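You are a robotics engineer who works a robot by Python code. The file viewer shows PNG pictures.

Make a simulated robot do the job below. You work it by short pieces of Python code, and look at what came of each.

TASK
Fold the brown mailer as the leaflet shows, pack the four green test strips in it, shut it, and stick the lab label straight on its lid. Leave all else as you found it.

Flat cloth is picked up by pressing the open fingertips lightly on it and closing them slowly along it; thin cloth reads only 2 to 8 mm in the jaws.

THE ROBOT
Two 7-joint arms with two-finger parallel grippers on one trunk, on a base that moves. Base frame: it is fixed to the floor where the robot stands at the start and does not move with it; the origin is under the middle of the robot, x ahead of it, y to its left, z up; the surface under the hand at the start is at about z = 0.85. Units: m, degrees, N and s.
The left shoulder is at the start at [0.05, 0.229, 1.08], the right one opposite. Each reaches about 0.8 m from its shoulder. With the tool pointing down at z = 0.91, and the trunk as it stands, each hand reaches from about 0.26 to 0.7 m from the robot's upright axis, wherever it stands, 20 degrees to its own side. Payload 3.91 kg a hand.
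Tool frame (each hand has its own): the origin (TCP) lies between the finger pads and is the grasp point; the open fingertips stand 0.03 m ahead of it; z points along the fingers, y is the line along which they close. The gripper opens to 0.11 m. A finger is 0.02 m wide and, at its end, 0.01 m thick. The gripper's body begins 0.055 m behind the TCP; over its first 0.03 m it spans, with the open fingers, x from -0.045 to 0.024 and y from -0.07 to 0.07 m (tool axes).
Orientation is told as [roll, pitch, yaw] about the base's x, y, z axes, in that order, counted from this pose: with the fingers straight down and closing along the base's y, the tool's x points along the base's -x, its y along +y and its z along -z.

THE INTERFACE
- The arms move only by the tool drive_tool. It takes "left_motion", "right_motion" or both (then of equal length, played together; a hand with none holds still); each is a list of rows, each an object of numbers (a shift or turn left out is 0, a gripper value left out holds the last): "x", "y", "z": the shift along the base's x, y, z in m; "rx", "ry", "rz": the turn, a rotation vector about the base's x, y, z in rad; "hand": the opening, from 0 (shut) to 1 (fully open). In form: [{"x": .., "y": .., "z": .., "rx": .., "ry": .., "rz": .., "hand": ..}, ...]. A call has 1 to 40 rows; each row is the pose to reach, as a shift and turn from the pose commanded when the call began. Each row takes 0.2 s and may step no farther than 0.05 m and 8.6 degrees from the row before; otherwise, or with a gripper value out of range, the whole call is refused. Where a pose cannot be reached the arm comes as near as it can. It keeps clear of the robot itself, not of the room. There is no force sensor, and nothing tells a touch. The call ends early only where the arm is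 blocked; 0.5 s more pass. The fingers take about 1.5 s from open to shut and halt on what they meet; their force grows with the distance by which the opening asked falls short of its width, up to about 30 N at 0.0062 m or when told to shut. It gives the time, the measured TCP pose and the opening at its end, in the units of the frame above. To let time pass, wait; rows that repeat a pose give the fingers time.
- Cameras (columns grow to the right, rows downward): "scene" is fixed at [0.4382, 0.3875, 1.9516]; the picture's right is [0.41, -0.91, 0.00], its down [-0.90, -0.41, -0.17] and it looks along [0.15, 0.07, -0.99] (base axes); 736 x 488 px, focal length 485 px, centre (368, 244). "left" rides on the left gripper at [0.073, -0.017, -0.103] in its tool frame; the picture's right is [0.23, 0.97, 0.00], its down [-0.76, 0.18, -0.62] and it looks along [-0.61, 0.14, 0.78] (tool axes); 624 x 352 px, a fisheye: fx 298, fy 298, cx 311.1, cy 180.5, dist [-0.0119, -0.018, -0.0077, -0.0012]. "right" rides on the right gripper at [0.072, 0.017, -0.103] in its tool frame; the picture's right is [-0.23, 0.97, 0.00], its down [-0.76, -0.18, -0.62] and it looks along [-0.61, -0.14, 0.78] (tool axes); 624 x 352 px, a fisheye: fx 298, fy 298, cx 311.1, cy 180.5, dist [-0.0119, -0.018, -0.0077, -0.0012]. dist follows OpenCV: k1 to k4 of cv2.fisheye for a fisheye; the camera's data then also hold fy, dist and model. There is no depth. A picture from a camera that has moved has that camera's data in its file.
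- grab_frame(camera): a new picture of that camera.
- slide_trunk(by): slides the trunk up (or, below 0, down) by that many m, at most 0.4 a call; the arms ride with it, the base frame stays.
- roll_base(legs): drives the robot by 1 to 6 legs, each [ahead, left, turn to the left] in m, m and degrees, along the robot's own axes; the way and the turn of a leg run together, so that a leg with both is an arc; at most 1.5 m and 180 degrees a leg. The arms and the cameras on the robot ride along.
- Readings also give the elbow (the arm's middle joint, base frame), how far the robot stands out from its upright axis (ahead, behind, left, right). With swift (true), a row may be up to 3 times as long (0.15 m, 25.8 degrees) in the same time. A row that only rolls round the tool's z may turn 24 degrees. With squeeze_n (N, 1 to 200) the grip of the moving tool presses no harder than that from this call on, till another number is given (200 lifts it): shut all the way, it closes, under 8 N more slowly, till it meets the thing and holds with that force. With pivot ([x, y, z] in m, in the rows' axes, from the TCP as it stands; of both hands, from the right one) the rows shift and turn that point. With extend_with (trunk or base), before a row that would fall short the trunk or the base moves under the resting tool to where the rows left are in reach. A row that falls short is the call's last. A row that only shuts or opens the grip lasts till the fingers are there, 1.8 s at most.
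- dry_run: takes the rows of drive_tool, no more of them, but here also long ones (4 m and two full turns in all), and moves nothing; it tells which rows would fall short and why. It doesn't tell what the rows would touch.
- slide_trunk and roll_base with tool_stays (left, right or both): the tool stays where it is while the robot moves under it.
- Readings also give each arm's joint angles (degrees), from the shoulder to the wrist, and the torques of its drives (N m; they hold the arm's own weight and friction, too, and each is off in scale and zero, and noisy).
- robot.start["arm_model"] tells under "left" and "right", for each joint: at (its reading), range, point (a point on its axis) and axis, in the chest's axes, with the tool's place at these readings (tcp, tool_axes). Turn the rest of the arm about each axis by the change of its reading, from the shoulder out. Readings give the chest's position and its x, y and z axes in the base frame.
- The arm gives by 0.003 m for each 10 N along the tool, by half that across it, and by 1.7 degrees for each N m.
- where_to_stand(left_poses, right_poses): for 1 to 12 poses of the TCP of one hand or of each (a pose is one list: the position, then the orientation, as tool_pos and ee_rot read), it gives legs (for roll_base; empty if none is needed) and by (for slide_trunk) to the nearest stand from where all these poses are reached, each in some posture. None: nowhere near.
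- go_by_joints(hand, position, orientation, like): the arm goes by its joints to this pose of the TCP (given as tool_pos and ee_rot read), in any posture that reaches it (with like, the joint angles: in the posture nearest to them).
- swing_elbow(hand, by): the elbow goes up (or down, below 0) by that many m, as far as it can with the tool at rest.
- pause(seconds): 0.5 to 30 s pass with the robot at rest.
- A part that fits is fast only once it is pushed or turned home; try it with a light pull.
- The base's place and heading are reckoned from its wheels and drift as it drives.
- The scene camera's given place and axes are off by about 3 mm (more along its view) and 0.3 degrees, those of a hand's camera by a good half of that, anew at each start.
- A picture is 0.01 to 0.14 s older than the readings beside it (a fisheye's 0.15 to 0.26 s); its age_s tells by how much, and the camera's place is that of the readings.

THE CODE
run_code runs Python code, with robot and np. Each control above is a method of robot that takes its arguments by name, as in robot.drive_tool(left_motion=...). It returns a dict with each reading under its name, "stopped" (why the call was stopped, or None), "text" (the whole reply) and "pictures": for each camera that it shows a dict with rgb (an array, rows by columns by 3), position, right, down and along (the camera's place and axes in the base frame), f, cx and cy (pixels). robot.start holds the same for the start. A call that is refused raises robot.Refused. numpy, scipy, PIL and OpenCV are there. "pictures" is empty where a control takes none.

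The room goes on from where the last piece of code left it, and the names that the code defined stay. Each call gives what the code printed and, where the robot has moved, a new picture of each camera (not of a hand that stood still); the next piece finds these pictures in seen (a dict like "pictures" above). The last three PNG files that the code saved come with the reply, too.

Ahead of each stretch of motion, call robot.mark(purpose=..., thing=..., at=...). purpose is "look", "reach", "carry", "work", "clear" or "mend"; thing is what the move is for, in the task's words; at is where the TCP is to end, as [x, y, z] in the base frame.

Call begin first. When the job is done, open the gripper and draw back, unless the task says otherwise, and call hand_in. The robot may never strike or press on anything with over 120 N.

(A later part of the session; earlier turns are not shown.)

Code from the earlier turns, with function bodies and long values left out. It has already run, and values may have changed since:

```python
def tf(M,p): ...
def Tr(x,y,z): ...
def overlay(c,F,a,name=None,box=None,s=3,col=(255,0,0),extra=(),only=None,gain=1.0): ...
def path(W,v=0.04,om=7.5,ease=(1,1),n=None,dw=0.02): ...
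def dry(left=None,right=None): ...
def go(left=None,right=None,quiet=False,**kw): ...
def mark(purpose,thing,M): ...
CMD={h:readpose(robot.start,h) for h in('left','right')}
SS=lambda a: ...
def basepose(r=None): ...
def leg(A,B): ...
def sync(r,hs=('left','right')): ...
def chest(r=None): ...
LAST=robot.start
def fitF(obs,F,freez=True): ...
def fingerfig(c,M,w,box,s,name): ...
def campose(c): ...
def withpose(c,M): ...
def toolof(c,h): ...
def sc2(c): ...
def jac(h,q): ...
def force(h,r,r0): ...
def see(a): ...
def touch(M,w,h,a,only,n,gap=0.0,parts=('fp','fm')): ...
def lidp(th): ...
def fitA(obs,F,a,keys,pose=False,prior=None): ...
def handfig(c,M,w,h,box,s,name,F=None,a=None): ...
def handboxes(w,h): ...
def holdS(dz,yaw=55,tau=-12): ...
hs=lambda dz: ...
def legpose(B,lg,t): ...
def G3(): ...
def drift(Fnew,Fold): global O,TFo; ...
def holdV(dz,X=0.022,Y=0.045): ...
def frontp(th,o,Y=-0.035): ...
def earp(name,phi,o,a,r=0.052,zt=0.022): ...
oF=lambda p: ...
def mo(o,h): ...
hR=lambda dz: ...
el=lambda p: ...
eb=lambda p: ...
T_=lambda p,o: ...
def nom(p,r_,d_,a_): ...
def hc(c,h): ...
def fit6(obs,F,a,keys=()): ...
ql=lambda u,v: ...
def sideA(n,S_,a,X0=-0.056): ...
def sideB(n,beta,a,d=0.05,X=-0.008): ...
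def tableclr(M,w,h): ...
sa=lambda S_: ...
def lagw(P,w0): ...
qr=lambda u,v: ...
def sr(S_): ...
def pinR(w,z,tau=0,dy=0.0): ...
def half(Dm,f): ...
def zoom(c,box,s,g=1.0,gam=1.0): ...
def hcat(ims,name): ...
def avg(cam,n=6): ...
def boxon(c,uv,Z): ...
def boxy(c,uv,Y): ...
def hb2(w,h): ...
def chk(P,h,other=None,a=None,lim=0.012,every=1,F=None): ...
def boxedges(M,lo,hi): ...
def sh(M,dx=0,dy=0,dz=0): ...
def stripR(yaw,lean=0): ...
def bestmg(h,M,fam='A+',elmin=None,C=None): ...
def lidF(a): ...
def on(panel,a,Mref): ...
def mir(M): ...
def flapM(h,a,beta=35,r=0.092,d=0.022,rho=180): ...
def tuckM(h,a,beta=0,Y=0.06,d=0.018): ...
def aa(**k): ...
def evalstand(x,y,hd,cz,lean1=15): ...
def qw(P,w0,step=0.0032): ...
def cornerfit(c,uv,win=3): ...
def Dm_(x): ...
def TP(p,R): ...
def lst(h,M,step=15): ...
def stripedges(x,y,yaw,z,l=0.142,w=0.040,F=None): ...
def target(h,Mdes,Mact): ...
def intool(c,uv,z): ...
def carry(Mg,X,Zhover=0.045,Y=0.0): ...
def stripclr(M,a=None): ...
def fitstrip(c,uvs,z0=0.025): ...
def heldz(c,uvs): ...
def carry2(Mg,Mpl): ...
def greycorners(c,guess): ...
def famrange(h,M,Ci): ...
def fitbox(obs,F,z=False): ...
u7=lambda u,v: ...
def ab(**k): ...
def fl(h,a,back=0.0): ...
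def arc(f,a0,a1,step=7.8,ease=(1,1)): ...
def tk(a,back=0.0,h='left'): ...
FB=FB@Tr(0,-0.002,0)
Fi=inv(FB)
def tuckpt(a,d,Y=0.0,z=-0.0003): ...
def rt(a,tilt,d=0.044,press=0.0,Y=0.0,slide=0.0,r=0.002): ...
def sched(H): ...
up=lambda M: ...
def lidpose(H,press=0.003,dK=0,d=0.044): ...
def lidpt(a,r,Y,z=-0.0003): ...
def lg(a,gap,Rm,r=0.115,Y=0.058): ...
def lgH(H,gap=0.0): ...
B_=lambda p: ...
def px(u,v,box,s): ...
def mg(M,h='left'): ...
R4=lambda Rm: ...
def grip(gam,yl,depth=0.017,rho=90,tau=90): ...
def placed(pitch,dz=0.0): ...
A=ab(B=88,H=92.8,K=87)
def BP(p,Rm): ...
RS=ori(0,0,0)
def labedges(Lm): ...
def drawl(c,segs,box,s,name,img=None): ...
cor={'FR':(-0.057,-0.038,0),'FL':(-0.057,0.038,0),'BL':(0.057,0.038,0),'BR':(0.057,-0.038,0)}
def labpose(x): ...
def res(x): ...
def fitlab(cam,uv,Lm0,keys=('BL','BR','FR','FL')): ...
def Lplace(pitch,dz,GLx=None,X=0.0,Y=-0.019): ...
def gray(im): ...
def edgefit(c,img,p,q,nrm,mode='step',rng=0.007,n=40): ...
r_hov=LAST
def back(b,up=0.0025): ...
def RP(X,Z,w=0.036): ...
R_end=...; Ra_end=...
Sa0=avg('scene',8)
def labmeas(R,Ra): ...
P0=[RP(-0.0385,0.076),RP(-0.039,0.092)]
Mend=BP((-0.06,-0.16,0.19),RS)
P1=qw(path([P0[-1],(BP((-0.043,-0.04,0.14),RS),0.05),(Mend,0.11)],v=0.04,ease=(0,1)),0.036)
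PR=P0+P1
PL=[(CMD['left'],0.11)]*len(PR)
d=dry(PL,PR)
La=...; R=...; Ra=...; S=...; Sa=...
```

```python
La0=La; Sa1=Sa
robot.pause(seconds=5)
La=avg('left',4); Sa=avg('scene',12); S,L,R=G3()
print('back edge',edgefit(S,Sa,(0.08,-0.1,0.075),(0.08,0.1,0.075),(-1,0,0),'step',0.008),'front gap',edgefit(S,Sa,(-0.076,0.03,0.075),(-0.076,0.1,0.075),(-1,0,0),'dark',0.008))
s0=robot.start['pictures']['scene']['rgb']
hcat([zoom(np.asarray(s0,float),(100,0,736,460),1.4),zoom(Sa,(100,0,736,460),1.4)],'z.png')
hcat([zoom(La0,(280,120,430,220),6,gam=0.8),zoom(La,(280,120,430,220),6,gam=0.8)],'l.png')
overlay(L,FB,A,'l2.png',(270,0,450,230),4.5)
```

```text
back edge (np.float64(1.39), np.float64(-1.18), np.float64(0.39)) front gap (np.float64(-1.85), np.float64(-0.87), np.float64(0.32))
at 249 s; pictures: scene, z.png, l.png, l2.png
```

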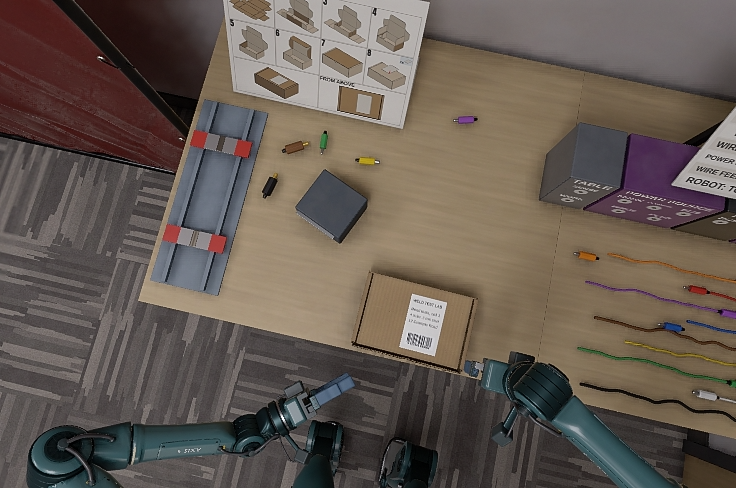

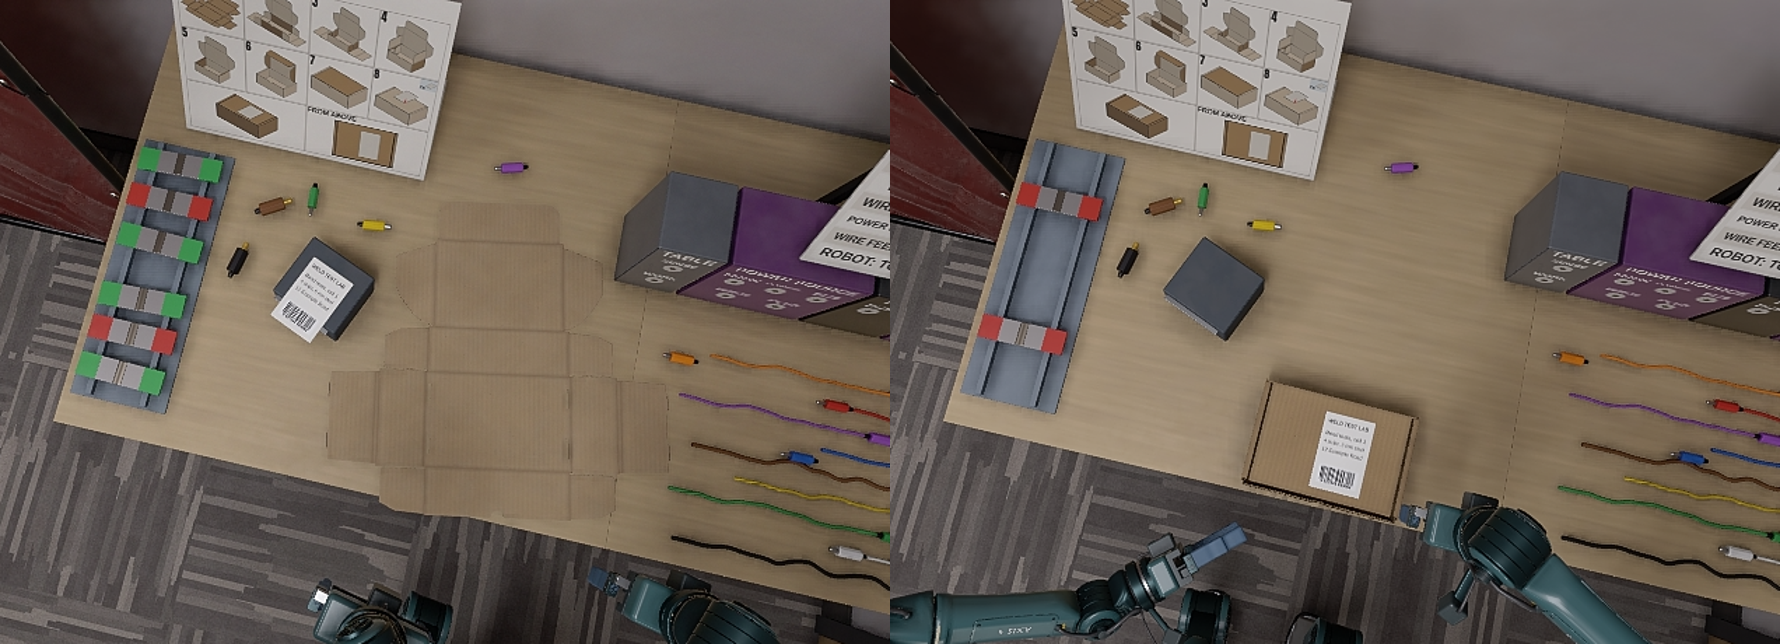

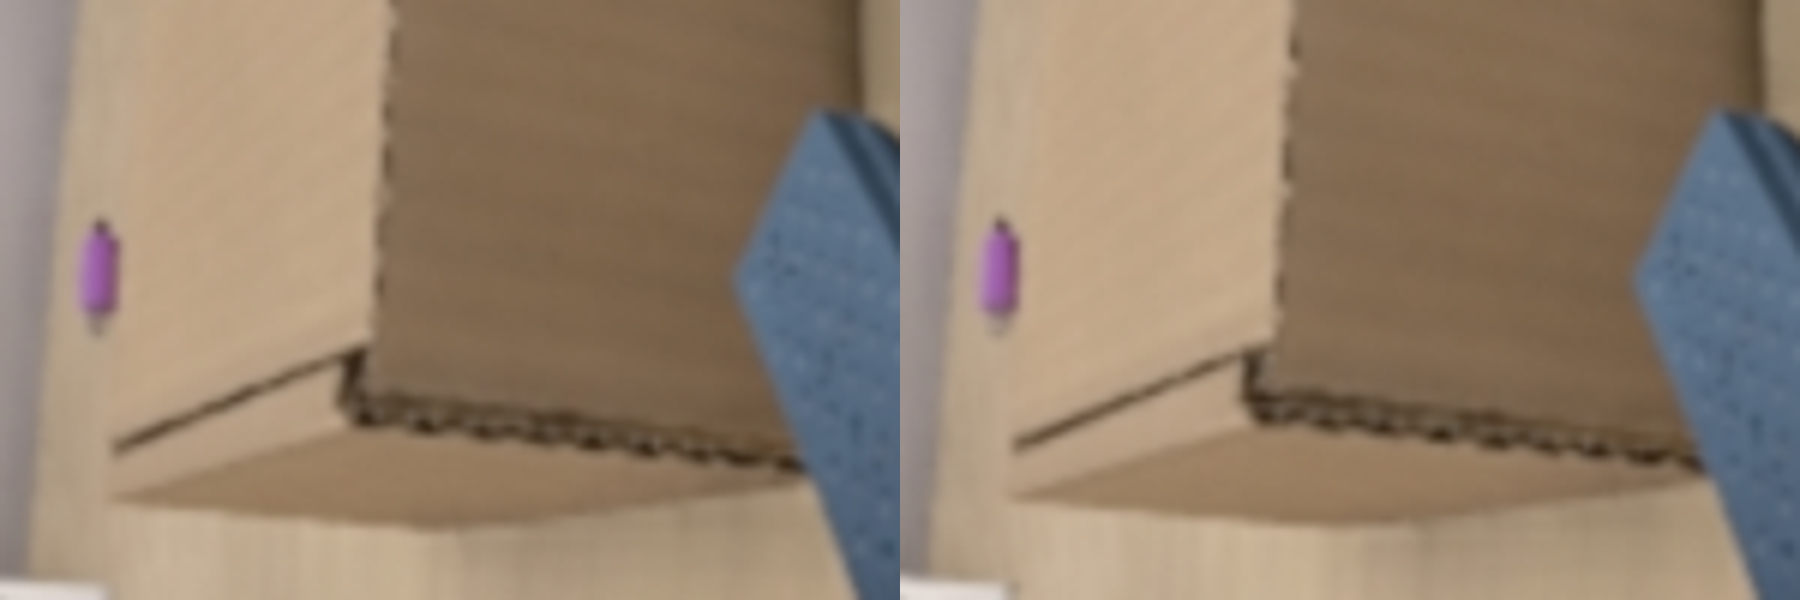

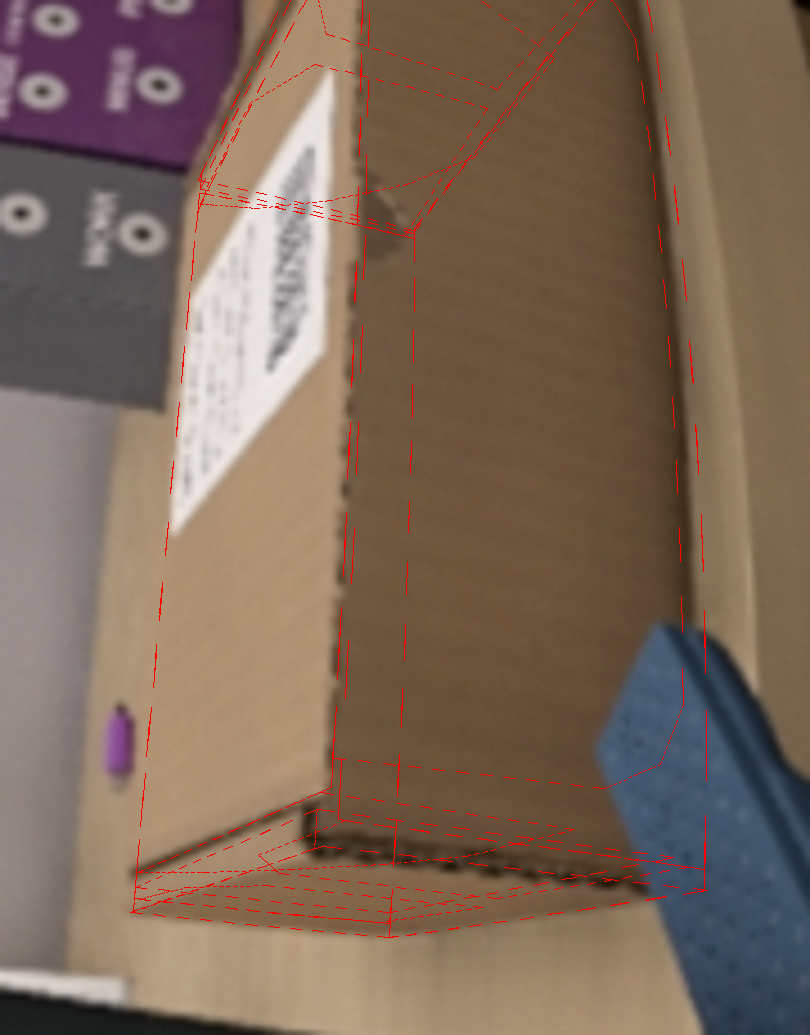

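Request:
hand_in()

```text
Handed in.
```

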